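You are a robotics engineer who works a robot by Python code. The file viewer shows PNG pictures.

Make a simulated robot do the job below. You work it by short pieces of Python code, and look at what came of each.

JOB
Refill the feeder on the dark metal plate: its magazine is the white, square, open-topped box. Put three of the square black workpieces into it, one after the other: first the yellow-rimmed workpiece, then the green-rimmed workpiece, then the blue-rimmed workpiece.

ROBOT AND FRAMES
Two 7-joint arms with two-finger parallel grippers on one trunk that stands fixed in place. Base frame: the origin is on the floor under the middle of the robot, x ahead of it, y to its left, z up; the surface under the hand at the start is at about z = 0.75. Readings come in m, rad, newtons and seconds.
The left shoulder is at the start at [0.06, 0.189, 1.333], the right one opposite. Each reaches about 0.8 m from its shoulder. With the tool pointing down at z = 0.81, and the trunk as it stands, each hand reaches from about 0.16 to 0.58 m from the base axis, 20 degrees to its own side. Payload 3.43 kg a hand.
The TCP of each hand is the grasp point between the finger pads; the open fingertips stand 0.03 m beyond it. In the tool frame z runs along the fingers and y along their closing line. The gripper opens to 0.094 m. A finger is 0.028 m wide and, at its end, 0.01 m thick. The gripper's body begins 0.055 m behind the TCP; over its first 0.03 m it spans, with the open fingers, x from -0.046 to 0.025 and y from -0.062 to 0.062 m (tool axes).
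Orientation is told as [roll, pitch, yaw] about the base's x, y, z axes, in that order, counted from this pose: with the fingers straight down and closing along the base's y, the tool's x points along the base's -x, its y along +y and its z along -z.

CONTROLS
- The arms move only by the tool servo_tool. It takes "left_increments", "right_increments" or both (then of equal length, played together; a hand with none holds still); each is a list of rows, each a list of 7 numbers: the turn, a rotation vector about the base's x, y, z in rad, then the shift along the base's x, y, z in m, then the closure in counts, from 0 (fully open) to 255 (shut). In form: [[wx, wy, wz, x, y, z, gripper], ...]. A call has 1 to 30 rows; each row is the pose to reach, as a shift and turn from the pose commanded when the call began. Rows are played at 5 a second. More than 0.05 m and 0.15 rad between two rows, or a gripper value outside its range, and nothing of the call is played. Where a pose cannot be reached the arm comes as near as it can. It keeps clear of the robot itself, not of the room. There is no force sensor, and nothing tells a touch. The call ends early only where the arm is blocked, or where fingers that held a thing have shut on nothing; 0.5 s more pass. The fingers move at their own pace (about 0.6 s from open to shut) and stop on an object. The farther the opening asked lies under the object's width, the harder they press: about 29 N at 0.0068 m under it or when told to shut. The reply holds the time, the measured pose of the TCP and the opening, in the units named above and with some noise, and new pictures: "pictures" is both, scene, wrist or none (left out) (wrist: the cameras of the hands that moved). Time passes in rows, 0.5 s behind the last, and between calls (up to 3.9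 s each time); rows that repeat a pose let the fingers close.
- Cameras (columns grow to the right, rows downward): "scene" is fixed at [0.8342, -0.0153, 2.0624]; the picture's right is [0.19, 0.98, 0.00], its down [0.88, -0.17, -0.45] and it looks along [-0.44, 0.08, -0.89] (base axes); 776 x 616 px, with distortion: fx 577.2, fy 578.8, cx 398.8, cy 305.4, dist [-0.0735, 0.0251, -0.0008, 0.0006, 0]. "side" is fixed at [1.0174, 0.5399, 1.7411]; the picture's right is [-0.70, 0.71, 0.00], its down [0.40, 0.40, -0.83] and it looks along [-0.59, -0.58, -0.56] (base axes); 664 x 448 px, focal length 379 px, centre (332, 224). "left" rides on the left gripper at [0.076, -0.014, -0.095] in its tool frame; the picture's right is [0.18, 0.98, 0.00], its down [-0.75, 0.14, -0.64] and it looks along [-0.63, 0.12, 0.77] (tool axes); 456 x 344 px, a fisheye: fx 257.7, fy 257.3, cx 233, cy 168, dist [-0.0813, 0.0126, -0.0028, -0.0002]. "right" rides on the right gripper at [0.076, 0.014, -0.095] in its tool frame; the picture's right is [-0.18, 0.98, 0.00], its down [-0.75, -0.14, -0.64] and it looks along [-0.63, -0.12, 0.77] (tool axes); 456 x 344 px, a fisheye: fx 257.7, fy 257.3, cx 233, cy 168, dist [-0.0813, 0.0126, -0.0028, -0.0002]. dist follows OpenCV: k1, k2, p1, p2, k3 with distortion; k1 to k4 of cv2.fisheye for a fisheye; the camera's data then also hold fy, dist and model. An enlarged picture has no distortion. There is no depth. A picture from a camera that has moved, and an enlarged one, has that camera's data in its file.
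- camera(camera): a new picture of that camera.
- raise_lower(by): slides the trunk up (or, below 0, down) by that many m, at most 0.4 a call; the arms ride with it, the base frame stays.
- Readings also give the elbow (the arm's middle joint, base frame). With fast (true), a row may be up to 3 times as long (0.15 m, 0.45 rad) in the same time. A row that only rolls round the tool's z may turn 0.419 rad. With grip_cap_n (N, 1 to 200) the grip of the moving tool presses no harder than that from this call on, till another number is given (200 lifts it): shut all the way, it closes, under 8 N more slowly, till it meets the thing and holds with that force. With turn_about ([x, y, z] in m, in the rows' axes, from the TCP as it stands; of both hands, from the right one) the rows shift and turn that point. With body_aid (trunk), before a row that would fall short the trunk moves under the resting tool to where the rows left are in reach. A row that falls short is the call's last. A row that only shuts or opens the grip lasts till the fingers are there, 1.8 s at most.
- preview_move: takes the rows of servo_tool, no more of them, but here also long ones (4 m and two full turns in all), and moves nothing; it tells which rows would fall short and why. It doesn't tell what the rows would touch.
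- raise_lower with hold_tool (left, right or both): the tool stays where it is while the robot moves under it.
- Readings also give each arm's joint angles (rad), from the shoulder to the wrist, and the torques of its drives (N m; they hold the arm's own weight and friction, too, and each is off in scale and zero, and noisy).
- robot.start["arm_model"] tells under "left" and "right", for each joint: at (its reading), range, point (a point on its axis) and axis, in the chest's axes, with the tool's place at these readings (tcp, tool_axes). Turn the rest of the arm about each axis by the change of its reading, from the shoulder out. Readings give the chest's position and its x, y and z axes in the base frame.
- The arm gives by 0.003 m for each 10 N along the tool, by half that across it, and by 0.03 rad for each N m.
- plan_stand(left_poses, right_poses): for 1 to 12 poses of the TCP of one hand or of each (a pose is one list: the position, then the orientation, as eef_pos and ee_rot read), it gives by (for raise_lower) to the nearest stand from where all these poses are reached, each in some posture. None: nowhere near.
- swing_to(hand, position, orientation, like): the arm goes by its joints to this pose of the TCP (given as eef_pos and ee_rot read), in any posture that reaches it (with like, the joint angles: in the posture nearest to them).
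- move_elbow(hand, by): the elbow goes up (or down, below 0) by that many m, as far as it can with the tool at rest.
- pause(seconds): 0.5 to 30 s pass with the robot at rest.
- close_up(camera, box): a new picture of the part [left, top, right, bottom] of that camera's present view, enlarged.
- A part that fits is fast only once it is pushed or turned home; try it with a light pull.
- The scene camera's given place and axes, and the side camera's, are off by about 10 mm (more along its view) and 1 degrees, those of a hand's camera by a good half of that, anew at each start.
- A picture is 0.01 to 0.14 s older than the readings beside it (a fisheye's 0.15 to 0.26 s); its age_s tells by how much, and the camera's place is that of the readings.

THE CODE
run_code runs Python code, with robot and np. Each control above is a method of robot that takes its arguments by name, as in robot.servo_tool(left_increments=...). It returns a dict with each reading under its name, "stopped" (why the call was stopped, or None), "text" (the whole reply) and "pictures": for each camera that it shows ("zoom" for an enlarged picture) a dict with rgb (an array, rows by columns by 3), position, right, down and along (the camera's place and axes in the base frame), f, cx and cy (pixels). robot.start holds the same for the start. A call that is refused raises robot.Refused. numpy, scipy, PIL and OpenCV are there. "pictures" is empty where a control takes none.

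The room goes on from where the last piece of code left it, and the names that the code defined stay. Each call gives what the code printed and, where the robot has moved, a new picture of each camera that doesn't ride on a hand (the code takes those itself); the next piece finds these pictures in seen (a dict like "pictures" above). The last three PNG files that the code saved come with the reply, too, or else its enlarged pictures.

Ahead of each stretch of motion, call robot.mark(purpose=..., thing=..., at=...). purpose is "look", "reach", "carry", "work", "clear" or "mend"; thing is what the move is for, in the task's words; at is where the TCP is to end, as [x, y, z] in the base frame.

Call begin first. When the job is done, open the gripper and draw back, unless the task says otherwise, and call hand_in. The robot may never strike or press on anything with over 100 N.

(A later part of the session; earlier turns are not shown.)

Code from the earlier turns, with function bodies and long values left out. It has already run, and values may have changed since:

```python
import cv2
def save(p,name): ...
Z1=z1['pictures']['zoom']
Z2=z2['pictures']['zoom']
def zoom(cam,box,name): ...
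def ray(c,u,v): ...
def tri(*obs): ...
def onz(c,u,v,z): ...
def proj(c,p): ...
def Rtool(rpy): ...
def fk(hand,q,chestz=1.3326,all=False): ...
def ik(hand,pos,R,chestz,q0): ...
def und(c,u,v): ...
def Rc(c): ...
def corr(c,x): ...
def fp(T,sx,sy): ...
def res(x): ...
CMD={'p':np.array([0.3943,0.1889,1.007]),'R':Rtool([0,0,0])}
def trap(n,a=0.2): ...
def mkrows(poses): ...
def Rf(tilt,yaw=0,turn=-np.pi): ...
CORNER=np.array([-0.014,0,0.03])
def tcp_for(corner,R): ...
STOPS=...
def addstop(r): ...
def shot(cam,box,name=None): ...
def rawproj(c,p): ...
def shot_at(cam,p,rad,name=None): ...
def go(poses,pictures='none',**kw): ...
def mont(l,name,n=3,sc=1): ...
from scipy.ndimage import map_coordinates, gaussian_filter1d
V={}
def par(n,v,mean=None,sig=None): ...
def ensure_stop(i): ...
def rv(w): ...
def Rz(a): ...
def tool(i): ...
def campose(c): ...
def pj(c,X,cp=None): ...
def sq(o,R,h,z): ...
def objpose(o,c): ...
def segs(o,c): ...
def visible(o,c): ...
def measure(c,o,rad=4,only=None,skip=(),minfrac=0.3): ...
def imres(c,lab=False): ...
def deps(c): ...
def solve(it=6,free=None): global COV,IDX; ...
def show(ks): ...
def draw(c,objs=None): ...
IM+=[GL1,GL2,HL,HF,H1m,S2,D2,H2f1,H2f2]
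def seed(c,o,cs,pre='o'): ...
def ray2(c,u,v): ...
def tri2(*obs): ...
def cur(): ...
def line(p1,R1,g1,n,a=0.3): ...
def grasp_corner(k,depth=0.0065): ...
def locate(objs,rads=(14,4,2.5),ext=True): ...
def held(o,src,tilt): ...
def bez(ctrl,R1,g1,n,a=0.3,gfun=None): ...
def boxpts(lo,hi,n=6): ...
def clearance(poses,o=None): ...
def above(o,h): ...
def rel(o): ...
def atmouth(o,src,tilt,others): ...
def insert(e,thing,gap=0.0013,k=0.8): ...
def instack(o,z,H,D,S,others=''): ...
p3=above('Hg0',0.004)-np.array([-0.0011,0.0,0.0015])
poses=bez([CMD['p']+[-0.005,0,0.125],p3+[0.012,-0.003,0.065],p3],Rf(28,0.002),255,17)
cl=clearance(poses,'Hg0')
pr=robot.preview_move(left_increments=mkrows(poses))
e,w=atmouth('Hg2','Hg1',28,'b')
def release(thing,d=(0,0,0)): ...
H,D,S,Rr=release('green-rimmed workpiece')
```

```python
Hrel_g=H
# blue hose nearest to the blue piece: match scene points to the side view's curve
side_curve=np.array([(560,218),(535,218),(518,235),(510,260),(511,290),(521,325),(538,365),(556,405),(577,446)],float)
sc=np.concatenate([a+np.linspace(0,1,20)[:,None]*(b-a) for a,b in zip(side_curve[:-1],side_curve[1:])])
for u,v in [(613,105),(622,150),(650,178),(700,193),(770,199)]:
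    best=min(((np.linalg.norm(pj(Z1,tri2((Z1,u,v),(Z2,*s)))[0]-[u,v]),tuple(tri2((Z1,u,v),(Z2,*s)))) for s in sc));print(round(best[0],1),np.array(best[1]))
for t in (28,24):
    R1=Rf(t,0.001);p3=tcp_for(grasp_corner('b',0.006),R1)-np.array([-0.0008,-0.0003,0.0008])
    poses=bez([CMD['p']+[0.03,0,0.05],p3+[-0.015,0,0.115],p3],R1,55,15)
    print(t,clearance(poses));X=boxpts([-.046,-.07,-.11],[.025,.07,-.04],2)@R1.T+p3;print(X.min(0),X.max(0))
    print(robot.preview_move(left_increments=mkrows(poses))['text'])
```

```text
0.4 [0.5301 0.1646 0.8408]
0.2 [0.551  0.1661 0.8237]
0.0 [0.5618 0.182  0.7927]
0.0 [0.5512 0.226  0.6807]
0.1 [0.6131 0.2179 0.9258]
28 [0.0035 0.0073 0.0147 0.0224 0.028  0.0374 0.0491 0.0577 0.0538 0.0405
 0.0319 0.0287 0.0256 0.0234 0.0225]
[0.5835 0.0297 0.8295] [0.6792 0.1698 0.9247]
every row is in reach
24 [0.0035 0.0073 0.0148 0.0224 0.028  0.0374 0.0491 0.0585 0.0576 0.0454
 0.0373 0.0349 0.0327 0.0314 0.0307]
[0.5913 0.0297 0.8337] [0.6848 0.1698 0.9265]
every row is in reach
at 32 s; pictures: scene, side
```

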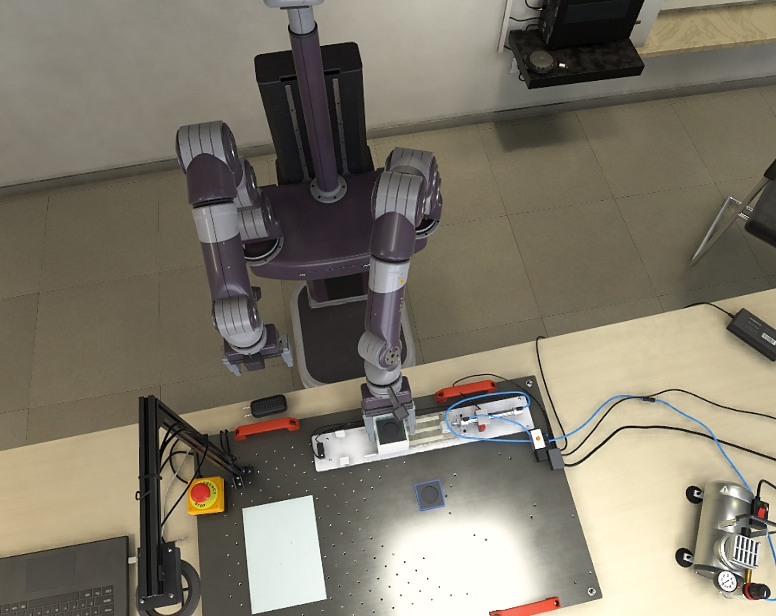

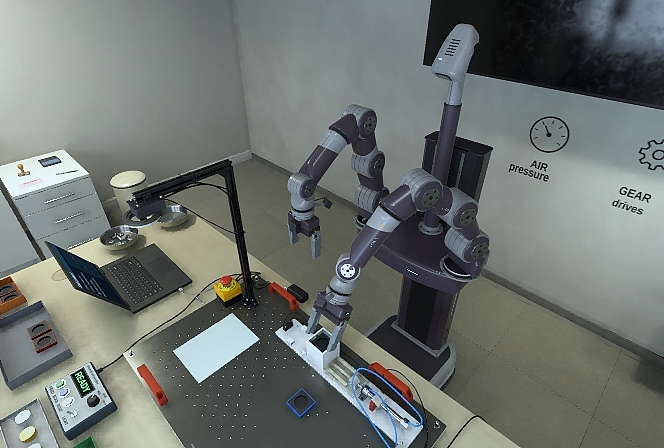

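```python
R1=Rf(28,0.002);p3=tcp_for(grasp_corner('b',0.006),R1)-np.array([-0.0008,-0.0003,0.0008])
poses=bez([CMD['p']+[0.03,0,0.05],p3+[-0.015,0,0.115],p3],R1,55,15)
robot.mark(purpose='reach',thing='blue-rimmed workpiece',at=[float(v) for v in p3])
r=go(poses)
cs=locate('b')
p,R=cur();dg=grasp_corner('b',0.006)-(p+R@CORNER);print('to go',dg)
D3=shot_at('side',[V['b'][0],V['b'][1],0.795],0.055)
mont([draw(c,list(c['E'])+['F']) for c in cs]+[draw(D3,['b','F'])],'o2.png')
```

```text
stopped None t 34.8 cmd [0.6758 0.0998 0.8158] read [0.6749, 0.1006, 0.817] [-0.001, 0.493, 3.141] w 0.0738
 rot err [ 0.0009 -0.0043 -0.0021] q [-0.168, 1.051, 0.07, 1.162, -0.215, 0.379, -2.794] tau [-1.26, -19.48, -9.81, -5.45, 0.01, -0.73, -0.11] chest [0.0016, -0.0, 1.0338]
n 16 med 0.17 >3: 0
n 16 med 0.16 >3: 0
tool [0.6741 0.1003 0.8186] minus cmd [-0.0017  0.0005  0.0028] rot [ 0.0008 -0.0042 -0.0026] corner [0.676  0.1004 0.7856]
to go [ 0.0008 -0.0009 -0.002 ]
at 35 s; pictures: scene, side, o2.png
```

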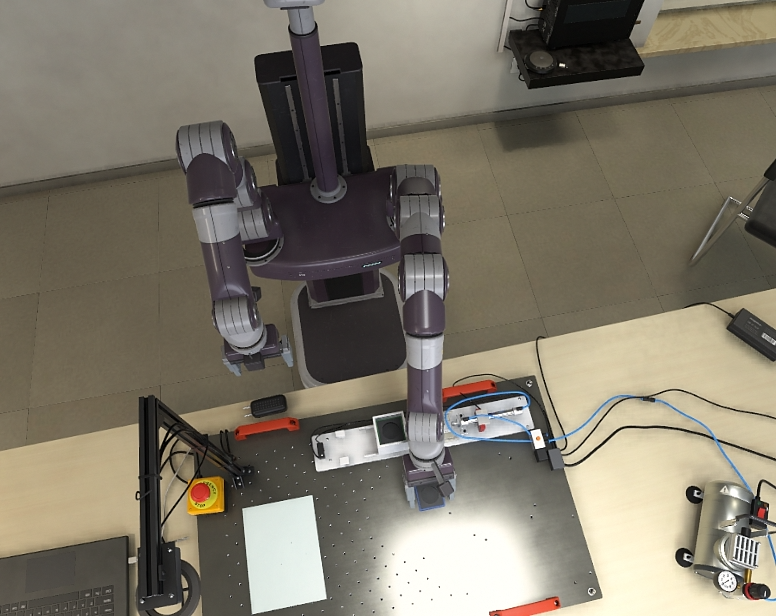

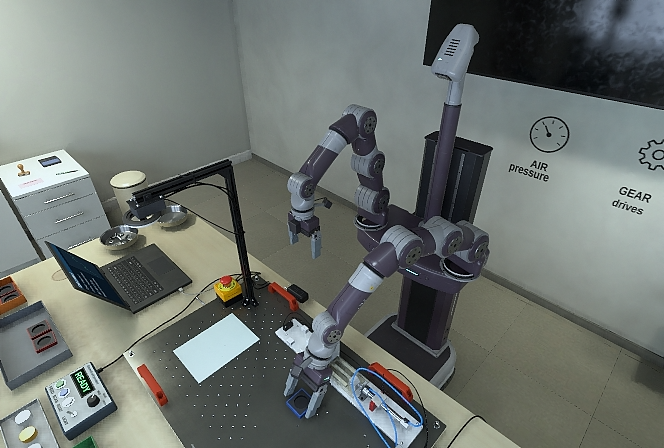

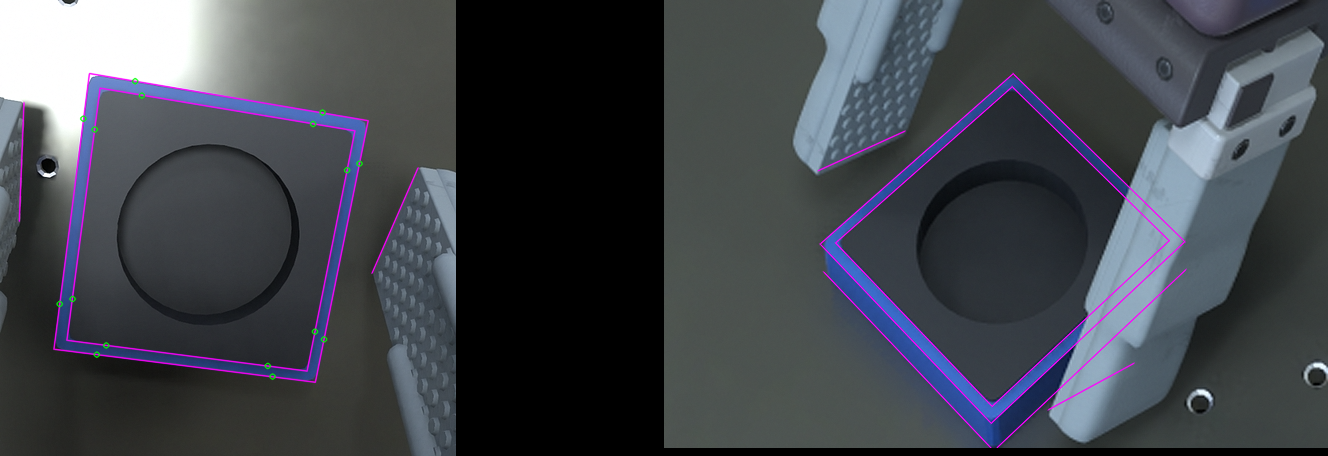

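```python
p1=CMD['p']+[0.0004,-0.0005,-0.0018]
robot.mark(purpose='reach',thing='blue-rimmed workpiece',at=[float(v) for v in p1])
r=go([(p1,CMD['R'],70),(p1,CMD['R'],255)],grip_cap_n=18)
cs=locate('b')
for c in cs: IM[:]=[d for d in IM if d is not c]
c=held('Hb0','b',28)
D4=shot_at('side',[V['b'][0],V['b'][1],0.795],0.055)
mont([draw(c,['Hb0','F']),draw(D4,['Hb0','F']),D4],'o1.png')
```

```text
stopped None t 36.1 cmd [0.6762 0.0993 0.814 ] read [0.6748, 0.099, 0.8163] [-0.002, 0.489, 3.14] w 0.0552
 rot err [ 0.0018 -0.0003 -0.0027] q [-0.171, 1.056, 0.07, 1.157, -0.215, 0.384, -2.793] tau [-1.2, -18.43, -10.13, -5.87, 0.14, -0.51, -0.18] chest [0.0016, -0.0, 1.0338]
n 16 med 0.26 >3: 0
n 16 med 0.29 >3: 0
tool [0.6738 0.0996 0.8152] minus cmd [-0.0024  0.0003  0.0011] rot [ 0.0018 -0.0002 -0.0023] corner [0.6755 0.0997 0.7821]
n 16 med 0.23 >3: 0
n 16 med 0.18 >3: 0
n 16 med 0.21 >3: 0
Hb0 [ 0.0058 -0.0002 -0.0256  0.0005 -0.0017  0.002 ] +- [0.     0.0001 0.0002 0.0086 0.0078 0.0017]
 corner in levelled tool frame [ 0.0017 -0.     -0.0331]
at 36 s; pictures: scene, side, o1.png
```

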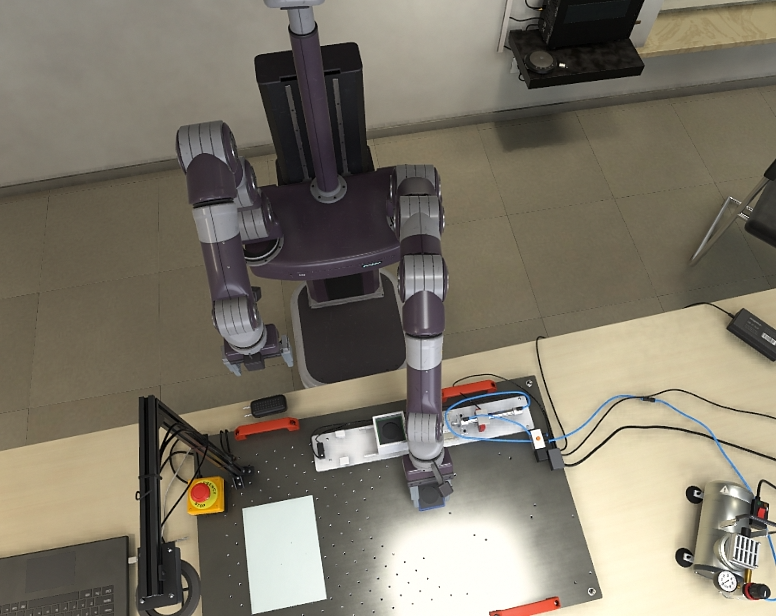

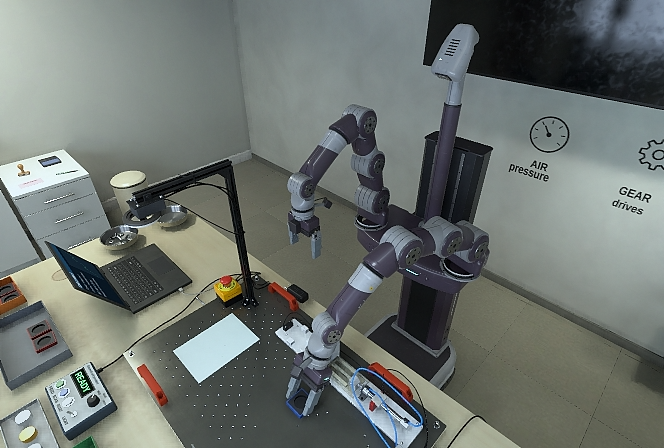

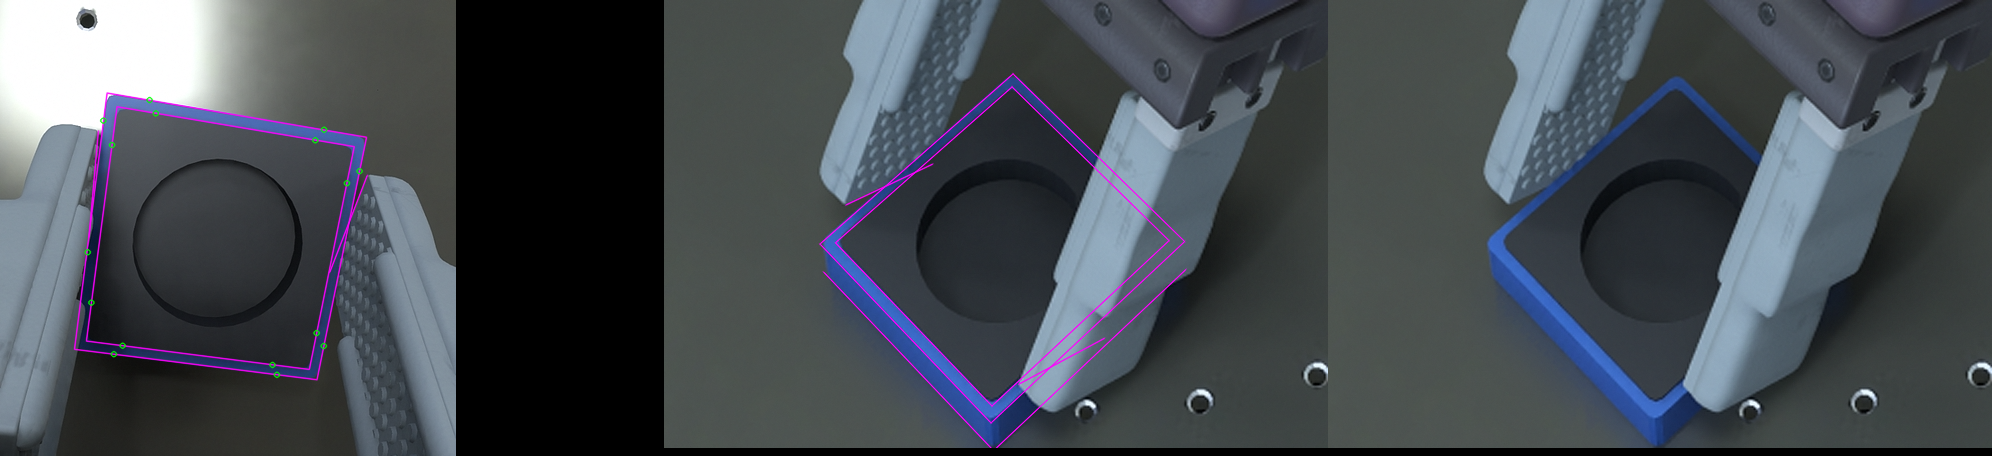

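```python
def atmouth2(o,src,tilt):
    i=len(STOPS)-1;ensure_stop(i)
    c=held(o,src,tilt);m=V['mag'][:3]
    H=shot_at('left',m,0.05);D=shot_at('side',m+[0,0,.005],0.055);S=shot_at('scene',m+[0,0,.005],0.055)
    use=[(H,'mag',['ox+']),(D,o,['ix+','iy-','oy-','ix-','ox-']),(S,o,['ix+','ix-','ox-','iy+'])]
    gm=[np.sqrt(sum(cv2.Sobel(cv2.GaussianBlur(im['rgb'].astype(np.float32),(0,0),1.5),cv2.CV_32F,a,b)**2 for a,b in((1,0),(0,1))).sum(2))**0.5 for im,_,_ in use]
    X=[np.concatenate([segs(ob,im)[k][0]+np.linspace(.05,.95,25)[:,None]*(segs(ob,im)[k][1]-segs(ob,im)[k][0]) for k in ks+(['iy-'] if im is S else [])]) for im,ob,ks in use]
    cps=[campose(im) for im,_,_ in use];best=(-1,None)
    for dx in np.arange(-.003,.0031,.0004):
        for dy in np.arange(-.003,.0031,.0004):
            for dz in np.arange(-.003,.0031,.0005):
                d=np.array([dx,dy,dz])
                s=sum(map_coordinates(g,pj(im,x+(-d if im is H else d),cp).T[::-1],order=1).sum() for (im,_,_),g,x,cp in zip(use,gm,X,cps))
                if s>best[0]:best=(s,d)
    V[f'T{i}'][:3]+=best[1];print('coarse',best[1])
    for rad in (4,2.5):
        for im,ob,ks in use: measure(im,ob,rad,only=ks)
        solve(4,[f'T{i}'])
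    e,w=rel(o);p,R=cur();print('minus cmd',p-CMD['p'],'finger corner over rim',(p+R@CORNER)[2]-m[2]);show([f'T{i}'])
    for im in [c,H,D,S]:
        r_,l=imres(im,True);print(im['cam'],len(r_),np.sqrt((r_**2).mean()).round(2) if len(r_) else None,[(a,round(float(b),1)) for a,b in zip(l,r_) if abs(b)>3])
    mont([H,D,S,draw(H,['mag',o]),draw(D,['mag',o,'F']),draw(S,['mag',o])],'o1.png',3,0.85)
    return e,w
p3=above('Hb0',0.004)-np.array([-0.0013,-0.0002,0.0015]);print(p3)
poses=bez([CMD['p']+[0,0,0.13],p3+[0.012,0.005,0.065],p3],Rf(28,0.002),255,17)
cl=clearance(poses,'Hb0');print(cl)
pr=robot.preview_move(left_increments=mkrows(poses));print(pr['text'])
if 'every row' in pr['text'] and cl[:-3].min()>0.012:
    robot.mark(purpose='carry',thing='blue-rimmed workpiece',at=[float(v) for v in p3])
    r=go(poses)
    e,w=atmouth2('Hb1','Hb0',28)
```

```text
[0.5366 0.0412 0.9019]
[0.0228 0.026  0.0296 0.0345 0.0401 0.0516 0.0543 0.0435 0.0364 0.0349
 0.0375 0.0358 0.0286 0.019  0.0102 0.0045 0.0025]
every row is in reach
stopped None t 40.0 cmd [0.5366 0.0412 0.9019] read [0.5365, 0.0421, 0.9026] [-0.002, 0.489, 3.14] w 0.0552
 rot err [ 0.0018 -0.0003 -0.0027] q [-0.368, 0.468, 0.272, 1.696, -0.62, 0.297, -2.215] tau [-1.52, -14.64, -8.49, -4.98, -0.03, -0.35, -0.12] chest [0.0012, -0.0001, 1.0338]
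n 16 med 0.86 >3: 4
n 16 med 0.36 >3: 2
n 16 med 0.34 >3: 2
Hb1 [ 0.0059 -0.0001 -0.0253  0.0078  0.0039  0.0001] +- [0.0001 0.0001 0.0002 0.009  0.0083 0.0019]
 corner in levelled tool frame [ 0.0017 -0.     -0.0331]
coarse [-0.0002 -0.0002  0.    ]
n 36 med 0.3 >3: 2
n 36 med 0.29 >3: 2
bottom centre - mouth (mm) [0.7  0.9  2.91] rot [ 0.0094  0.0042 -0.0028]
minus cmd [-0.0007  0.0005  0.0001] finger corner over rim 0.007142706427194723
T16 [-0.0006 -0.0004 -0.0007 -0.0002  0.0006 -0.0002] +- [0.0001 0.0001 0.0001 0.001  0.0009 0.0008]
left 16 1.47 [('Hb1:ox+', -3.7), ('Hb1:ox+', -3.6)]
left 2 1.41 []
side 10 0.53 []
scene 8 0.59 []
at 40 s; pictures: scene, side, o1.png
```

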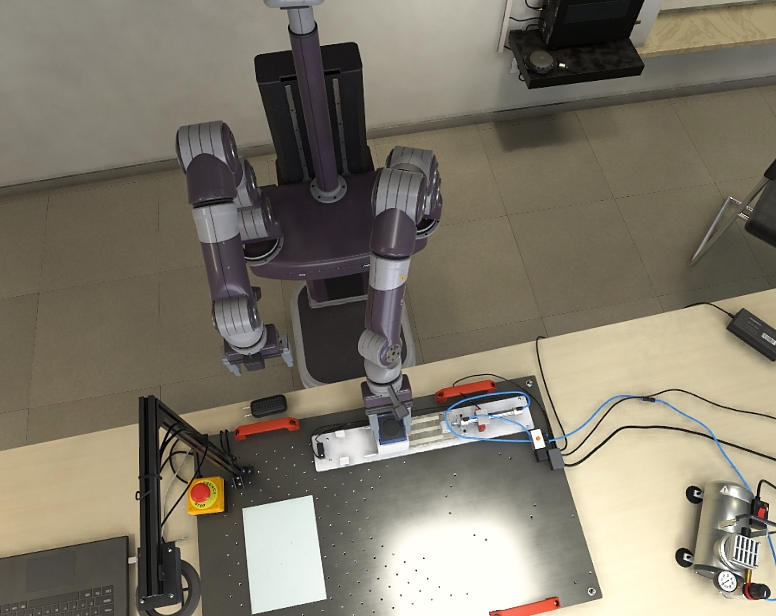

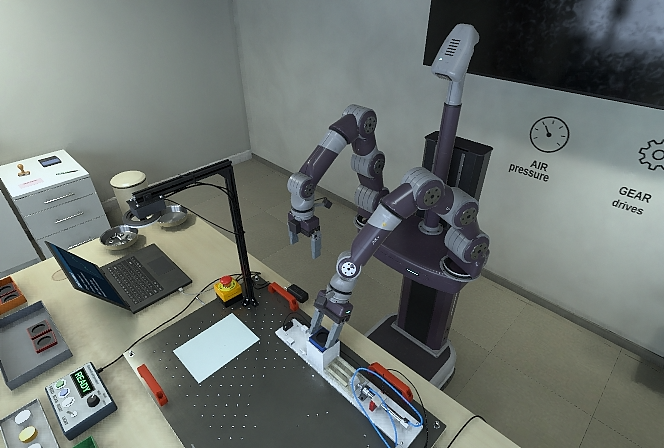

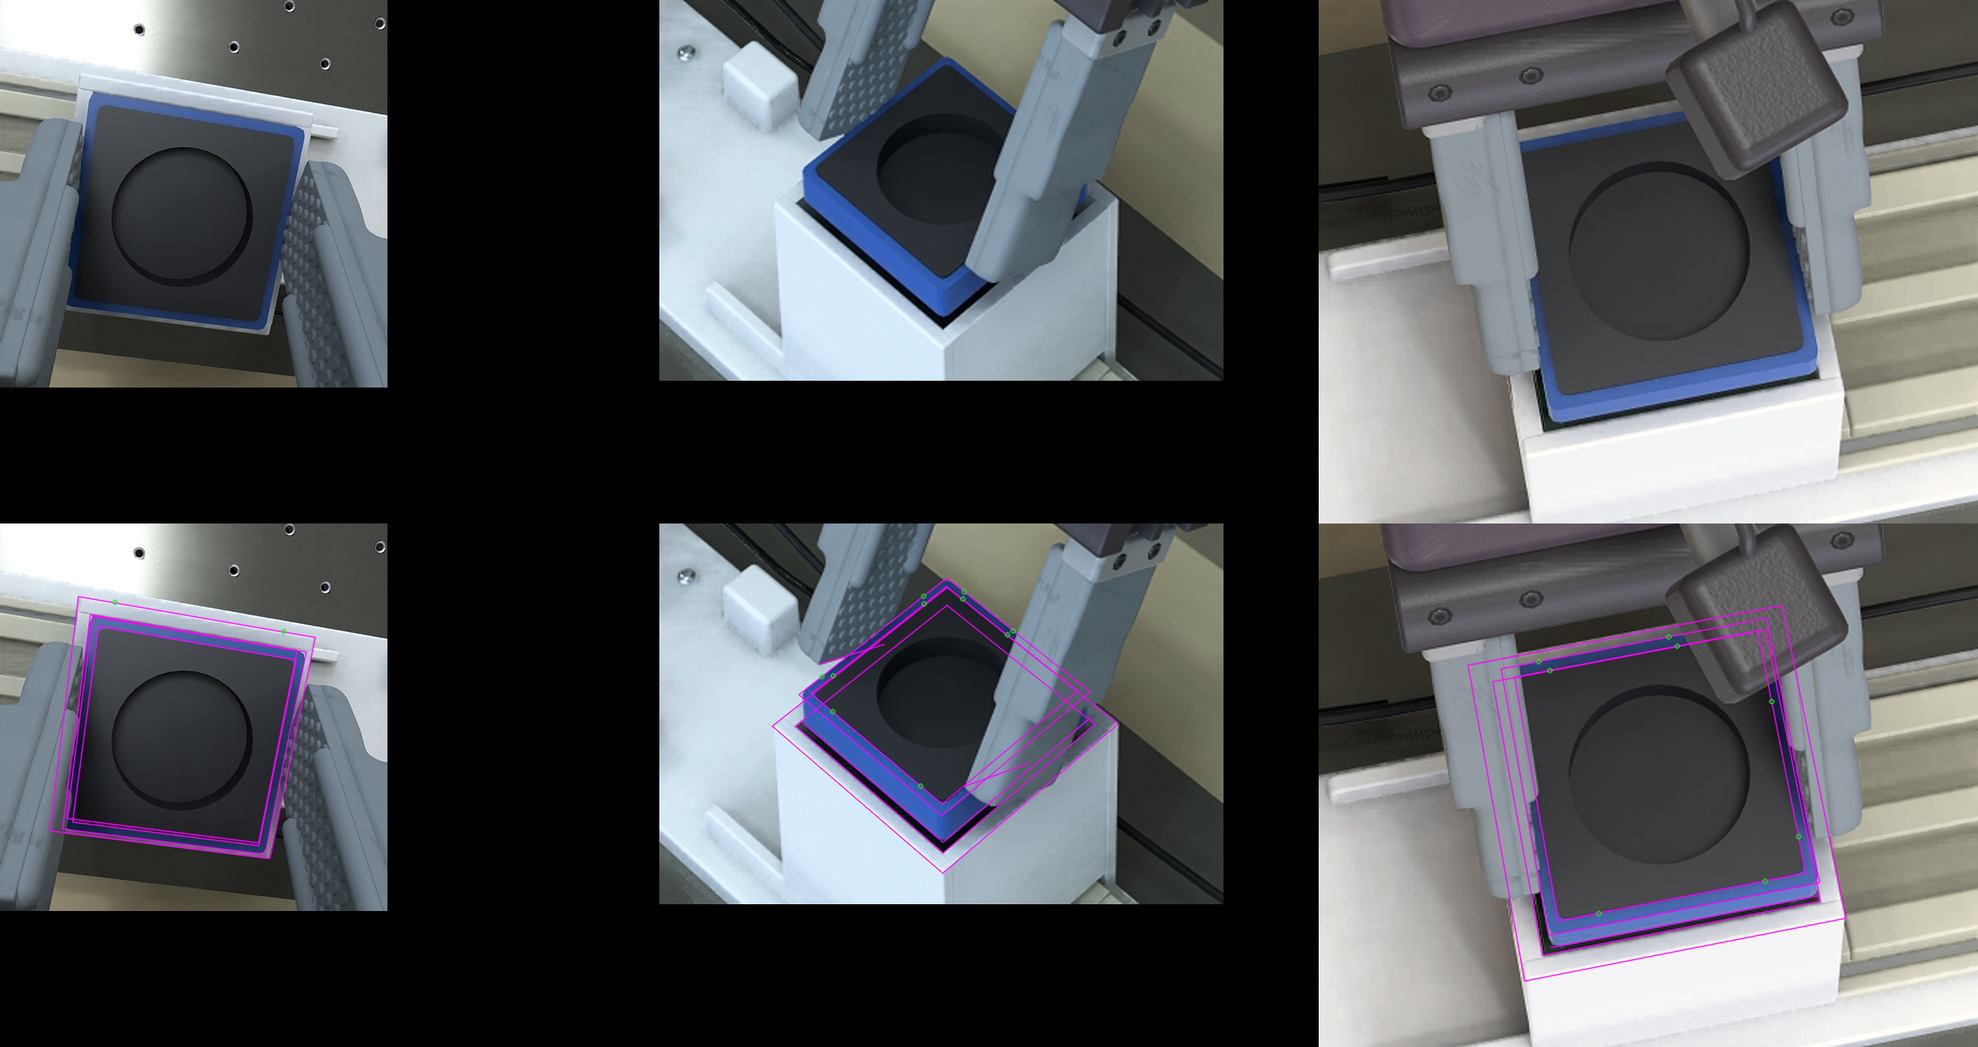

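```python
r=insert(e,'blue-rimmed workpiece',gap=0.0013,k=0.6)
e,w=atmouth2('Hb2','Hb0',28)
```

```text
stopped None t 41.2 cmd [0.5362 0.0406 0.896 ] read [0.5344, 0.0398, 0.8963] [-0.002, 0.489, 3.14] w 0.0552
 rot err [ 0.0018 -0.0003 -0.0027] q [-0.374, 0.469, 0.291, 1.691, -0.653, 0.286, -2.178] tau [-1.16, -14.21, -8.4, -5.47, -0.07, -0.5, -0.11] chest [0.0011, -0.0001, 1.0338]
n 16 med 0.59 >3: 2
n 16 med 0.23 >3: 0
n 16 med 0.24 >3: 0
Hb2 [ 0.0058 -0.0001 -0.0255  0.0006 -0.0017  0.0016] +- [0.     0.0001 0.0002 0.0086 0.0078 0.0017]
 corner in levelled tool frame [ 0.0017 -0.     -0.0331]
coarse [0.001  0.0014 0.0025]
n 32 med 0.37 >3: 0
n 32 med 0.36 >3: 0
bottom centre - mouth (mm) [-0.17  0.11 -1.03] rot [ 0.0022 -0.0012 -0.0014]
minus cmd [-0.0011  0.0003  0.0022] finger corner over rim 0.003407186580449806
T17 [ 0.0007  0.0012  0.0019 -0.0001  0.0008 -0.0004] +- [0.0001 0.0002 0.0002 0.001  0.001  0.0009]
left 16 0.33 []
left 0 None []
side 10 1.09 []
scene 6 0.56 []
at 41 s; pictures: scene, side, o1.png
```

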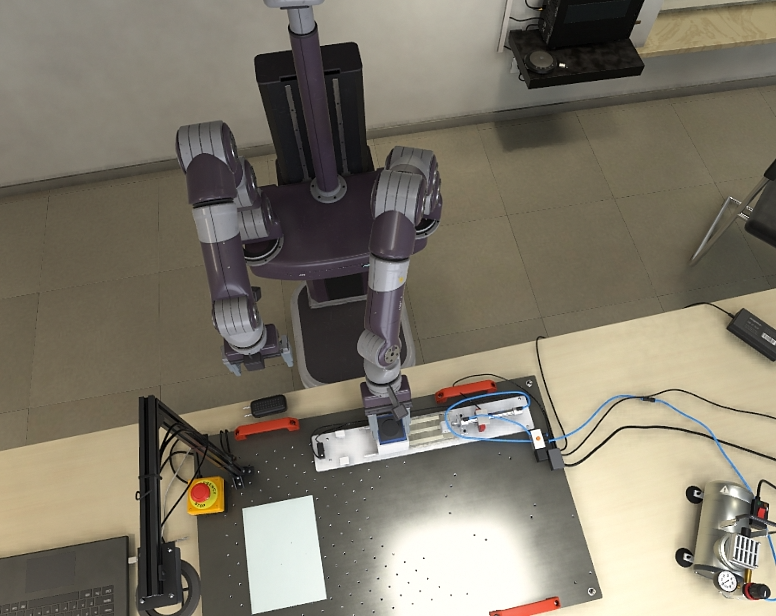

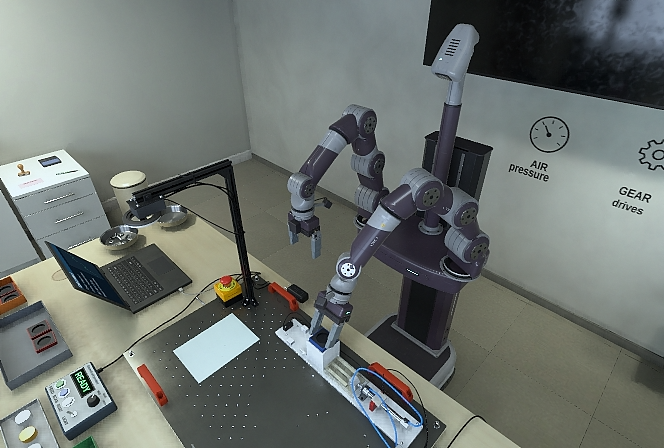

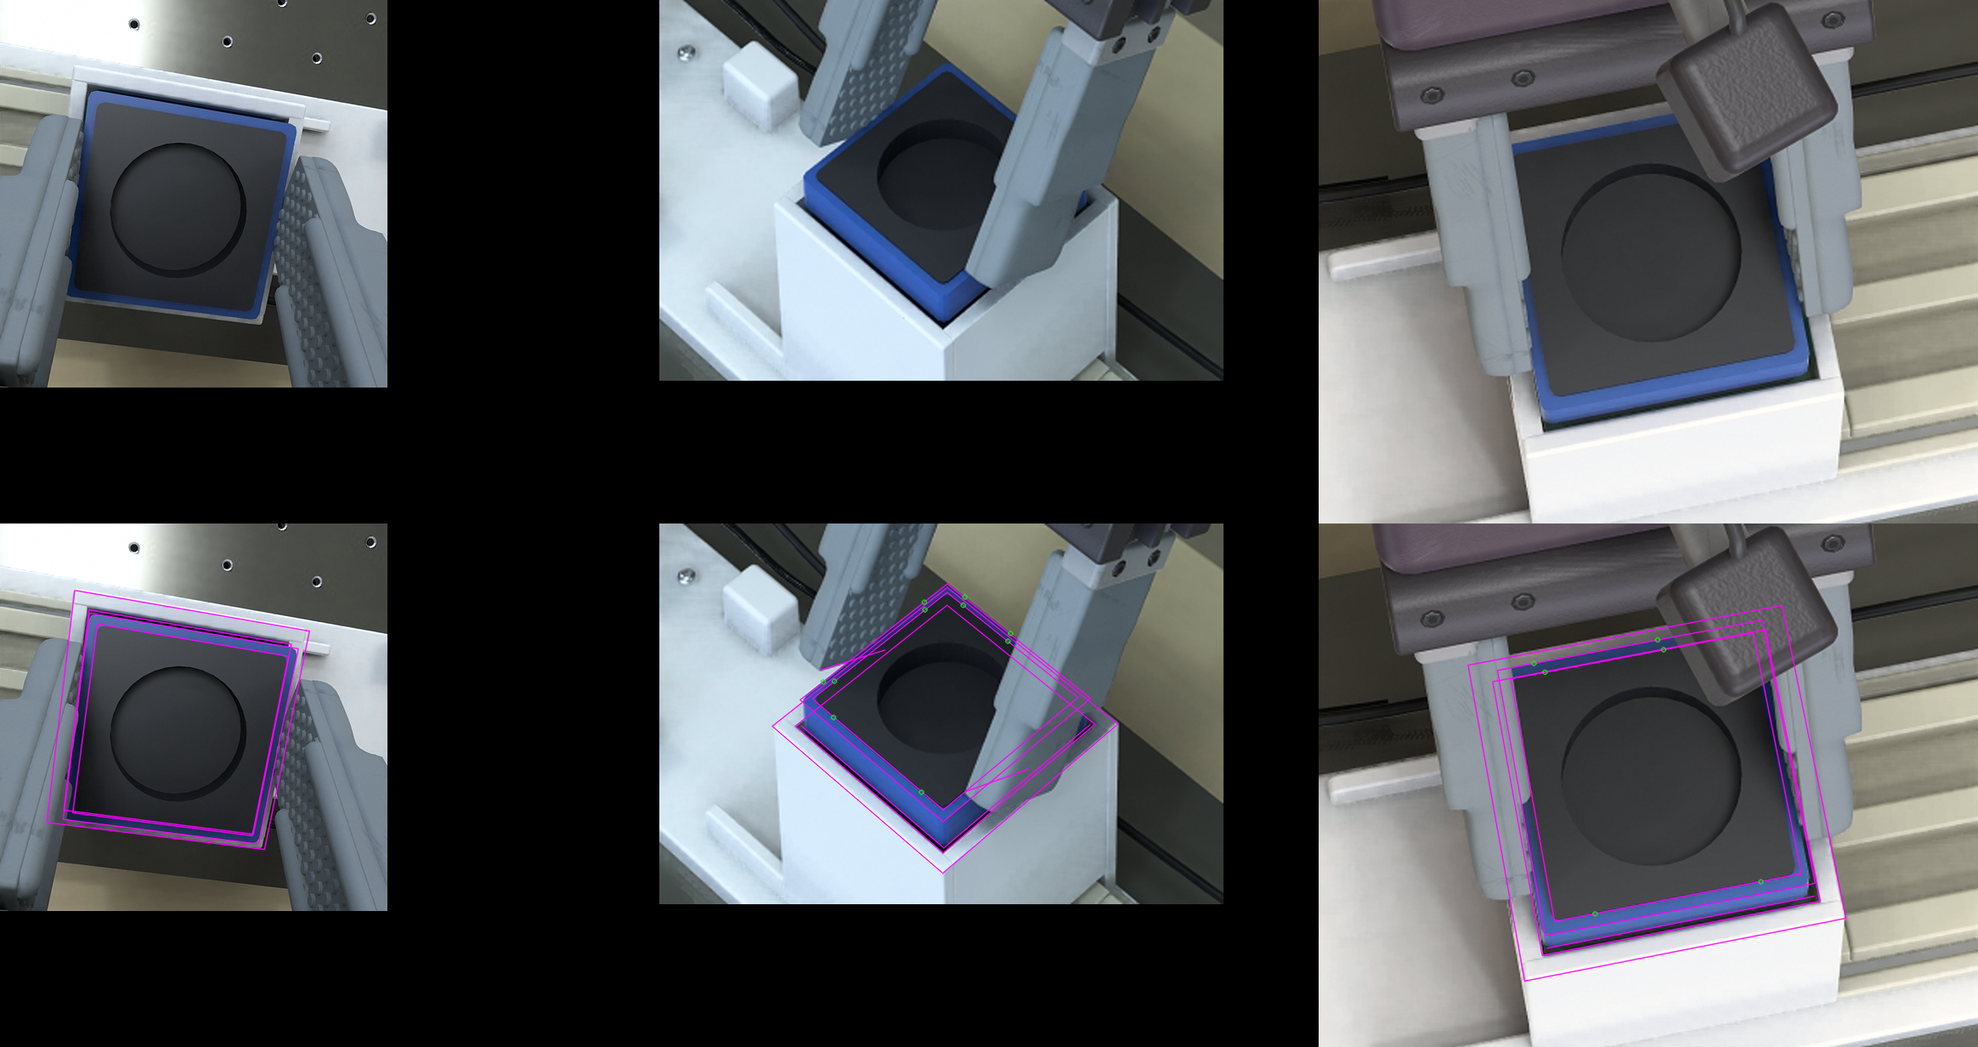

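```python
i=len(STOPS)-1
Sx=[c for c in IM if c['stop']==i and c['cam']=='scene'][-1];Dx=[c for c in IM if c['stop']==i and c['cam']=='side'][-1];Hx=[c for c in IM if c['stop']==i and c['cam']=='left'][-1]
V[f'T{i}'][:3]+=[-0.0003,-0.0008,-0.001]
for rad in (4,2.5):
    measure(Sx,'Hb2',rad,only=['ix+','ix-','ox-','iy+']);measure(Dx,'Hb2',rad,only=['ix+','iy-','oy-','ix-','ox-']);measure(Hx,'mag',rad,only=['ox+','ox-','ix+'])
    solve(4,[f'T{i}'])
e,w=rel('Hb2');p,R=cur();print('minus cmd',p-CMD['p'],'finger corner over rim',(p+R@CORNER)[2]-V['mag'][2])
for im in [Hx,Dx,Sx]:
    r_,l=imres(im,True);print(im['cam'],[(a,round(float(b),1)) for a,b in zip(l,r_)])
Rr=shot_at('right',V['mag'][:3],0.045)
mont([draw(Hx,['mag','Hb2']),draw(Dx,['mag','Hb2']),draw(Sx,['Hb2']),Rr],'o1.png',2)
```

```text
n 40 med 0.52 >3: 2
n 40 med 0.53 >3: 2
bottom centre - mouth (mm) [-0.62 -0.65 -2.21] rot [ 0.0023 -0.001  -0.0013]
minus cmd [-0.0015 -0.0004  0.001 ] finger corner over rim 0.0022258587599510715
left [('mag:ox-', 1.0), ('mag:ox-', 1.0), ('mag:ox+', -0.7), ('mag:ox+', -0.5), ('mag:ix+', -0.6), ('mag:ix+', -0.5)]
side [('Hb2:ox-', -3.5), ('Hb2:ox-', -3.5), ('Hb2:oy-', 1.0), ('Hb2:oy-', 0.7), ('Hb2:ix-', -1.9), ('Hb2:ix-', -1.9), ('Hb2:ix+', -0.2), ('Hb2:ix+', -0.1), ('Hb2:iy-', -0.3), ('Hb2:iy-', -0.1)]
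scene [('Hb2:ox-', 0.9), ('Hb2:ox-', 1.1), ('Hb2:ix-', 0.8), ('Hb2:ix-', 1.1), ('Hb2:iy+', 0.0), ('Hb2:iy+', 0.7), ('Hb2:ix+', -2.9), ('Hb2:ix+', -2.7)]
at 41 s; pictures: o1.png
```

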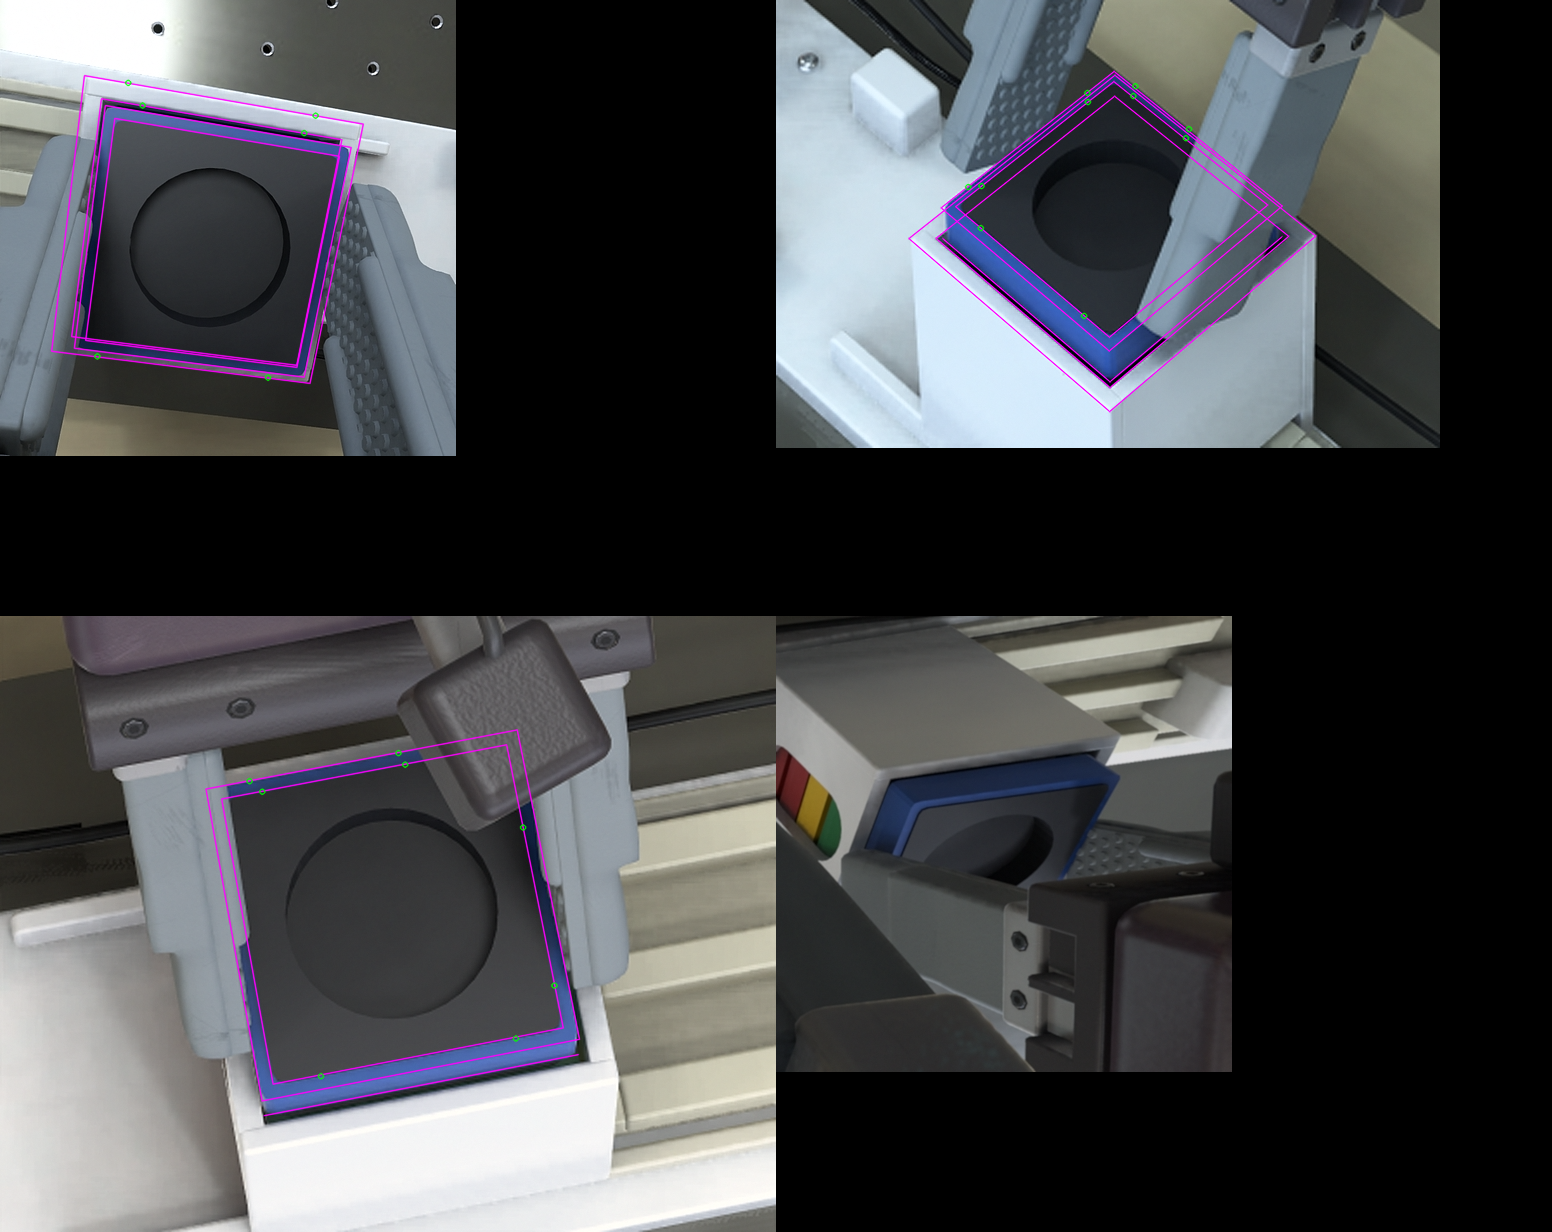

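```python
p1=CMD['p']+[0.0002,0.0002,-0.0012]
robot.mark(purpose='clear',thing='blue-rimmed workpiece',at=[float(v) for v in p1])
r=go([(p1,CMD['R'],255),(p1,CMD['R'],55)]);ensure_stop(len(STOPS)-1)
m=V['mag'][:3]
H=shot_at('left',m,0.05);D=shot_at('side',m+[0,0,-.005],0.055);S=shot_at('scene',m+[0,0,-.005],0.055);Rr=shot_at('right',m+[0,0,-.015],0.05)
mont([H,D,S,Rr],'o1.png',2)
locate(['mag'])
instack('Pb',0.864,H,D,S)
```

```text
stopped None t 41.8 cmd [0.5364 0.0408 0.8948] read [0.5349, 0.0414, 0.896] [-0.002, 0.489, 3.14] w 0.0735
 rot err [ 0.0018 -0.0003 -0.0027] q [-0.372, 0.471, 0.291, 1.691, -0.653, 0.284, -2.18] tau [-1.2, -14.57, -8.41, -5.1, -0.05, -0.39, -0.12] chest [0.0011, -0.0002, 1.0338]
n 16 med 1.38 >3: 3
n 14 med 0.81 >3: 0
tool [0.5348 0.041  0.8957] minus cmd [-0.0016  0.0002  0.0009] rot [ 0.0016 -0.0005 -0.0027] corner [0.5366 0.0411 0.8626]
n 48 med 0.86 >3: 2
n 48 med 0.89 >3: 2
n 46 med 0.68 >3: 2
Pb [ 0.5406  0.0409  0.8643 -0.0047  0.0009  0.0003] +- [0.0001 0.     0.0002 0.0084 0.0068 0.0018]
top below rim -0.0025956868778945763
at 42 s; pictures: scene, side, o1.png
```

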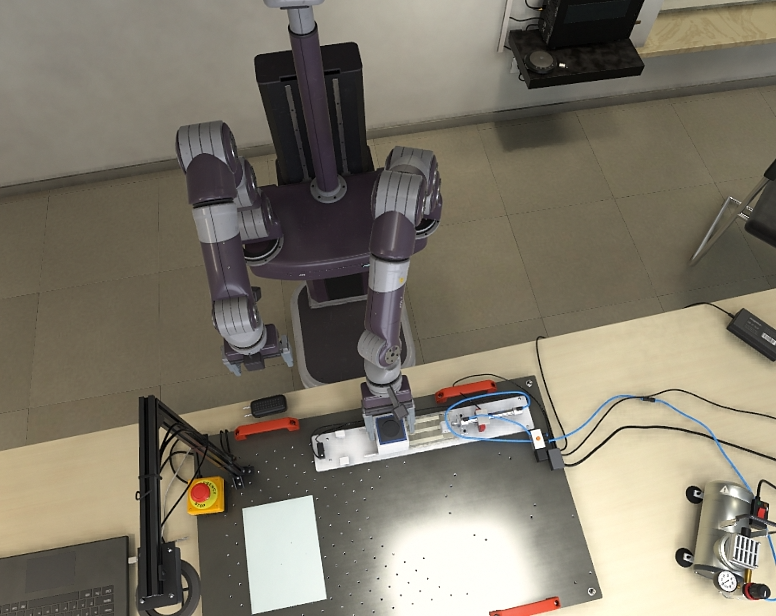

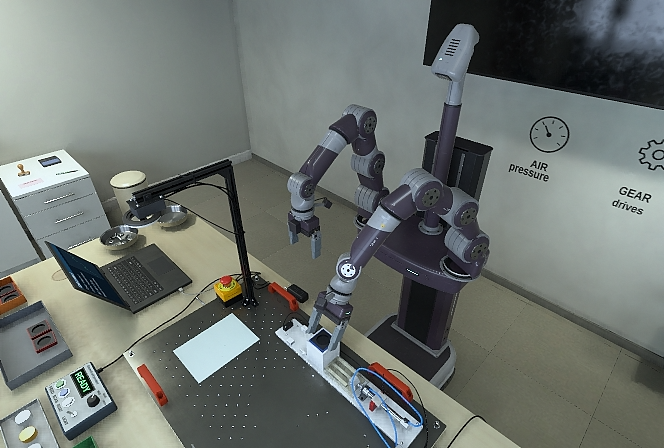

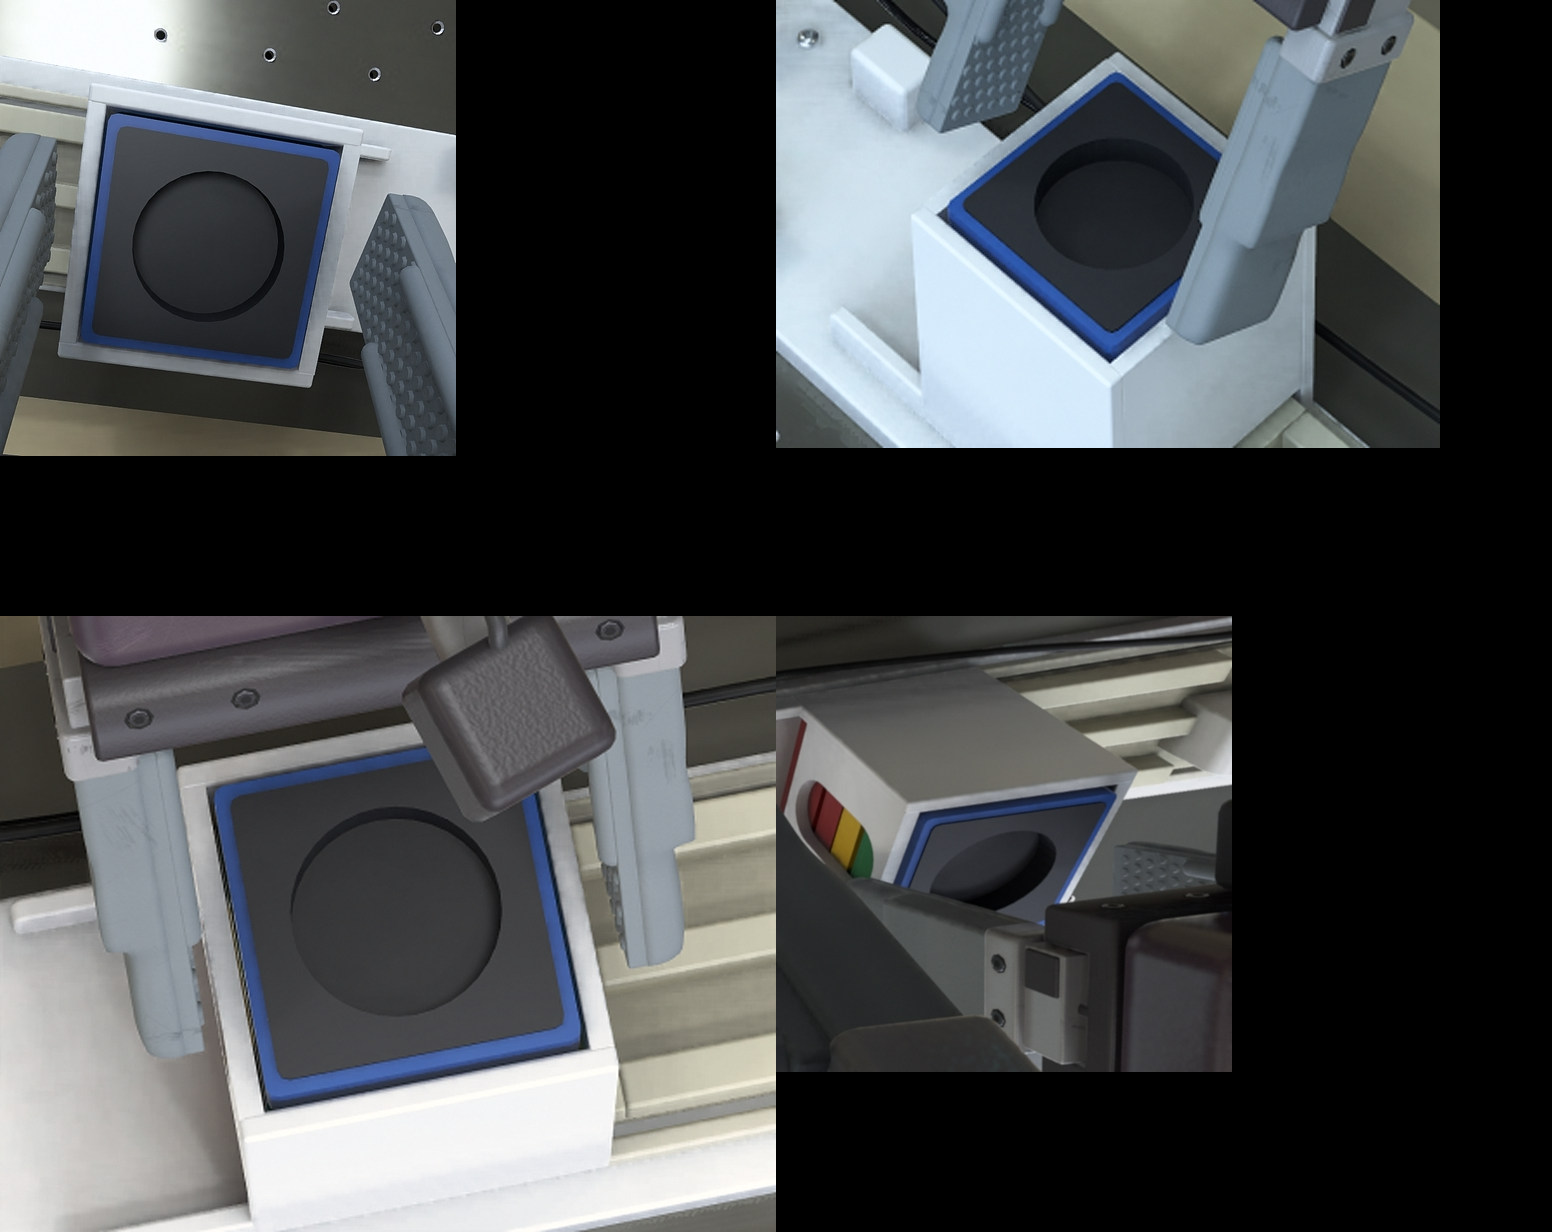

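```python
p3=CMD['p']+[-0.04,0.03,0.14]
poses=bez([CMD['p']+[-0.005,0,0.07],p3],CMD['R'],0,9)
pr=robot.preview_move(left_increments=mkrows(poses));print(pr['text'],clearance(poses))
if 'every row' in pr['text']:
    robot.mark(purpose='clear',thing='magazine',at=[float(v) for v in p3])
    r=go(poses)
    m=V['mag'][:3]
    mont([shot_at('left',m,0.06),shot_at('side',m+[0,0,-.02],0.07),shot_at('scene',m+[0,0,-.005],0.06),shot_at('right',m+[0,0,-.02],0.06)],'o1.png',2)
```

```text
every row is in reach [0.005  0.0172 0.0382 0.0611 0.0835 0.1051 0.1242 0.1357 0.1395]
stopped None t 44.0 cmd [0.4964 0.0708 1.0348] read [0.4955, 0.071, 1.0354] [0.002, 0.487, -3.138] w 0.094
 rot err [-0.0018  0.0017  0.0007] q [-0.335, 0.197, 0.096, 1.836, -0.293, 0.567, -2.588] tau [-1.5, -10.95, -7.53, -6.23, -0.1, -0.5, -0.11] chest [0.0008, -0.0, 1.0338]
at 44 s; pictures: scene, side, o1.png
```

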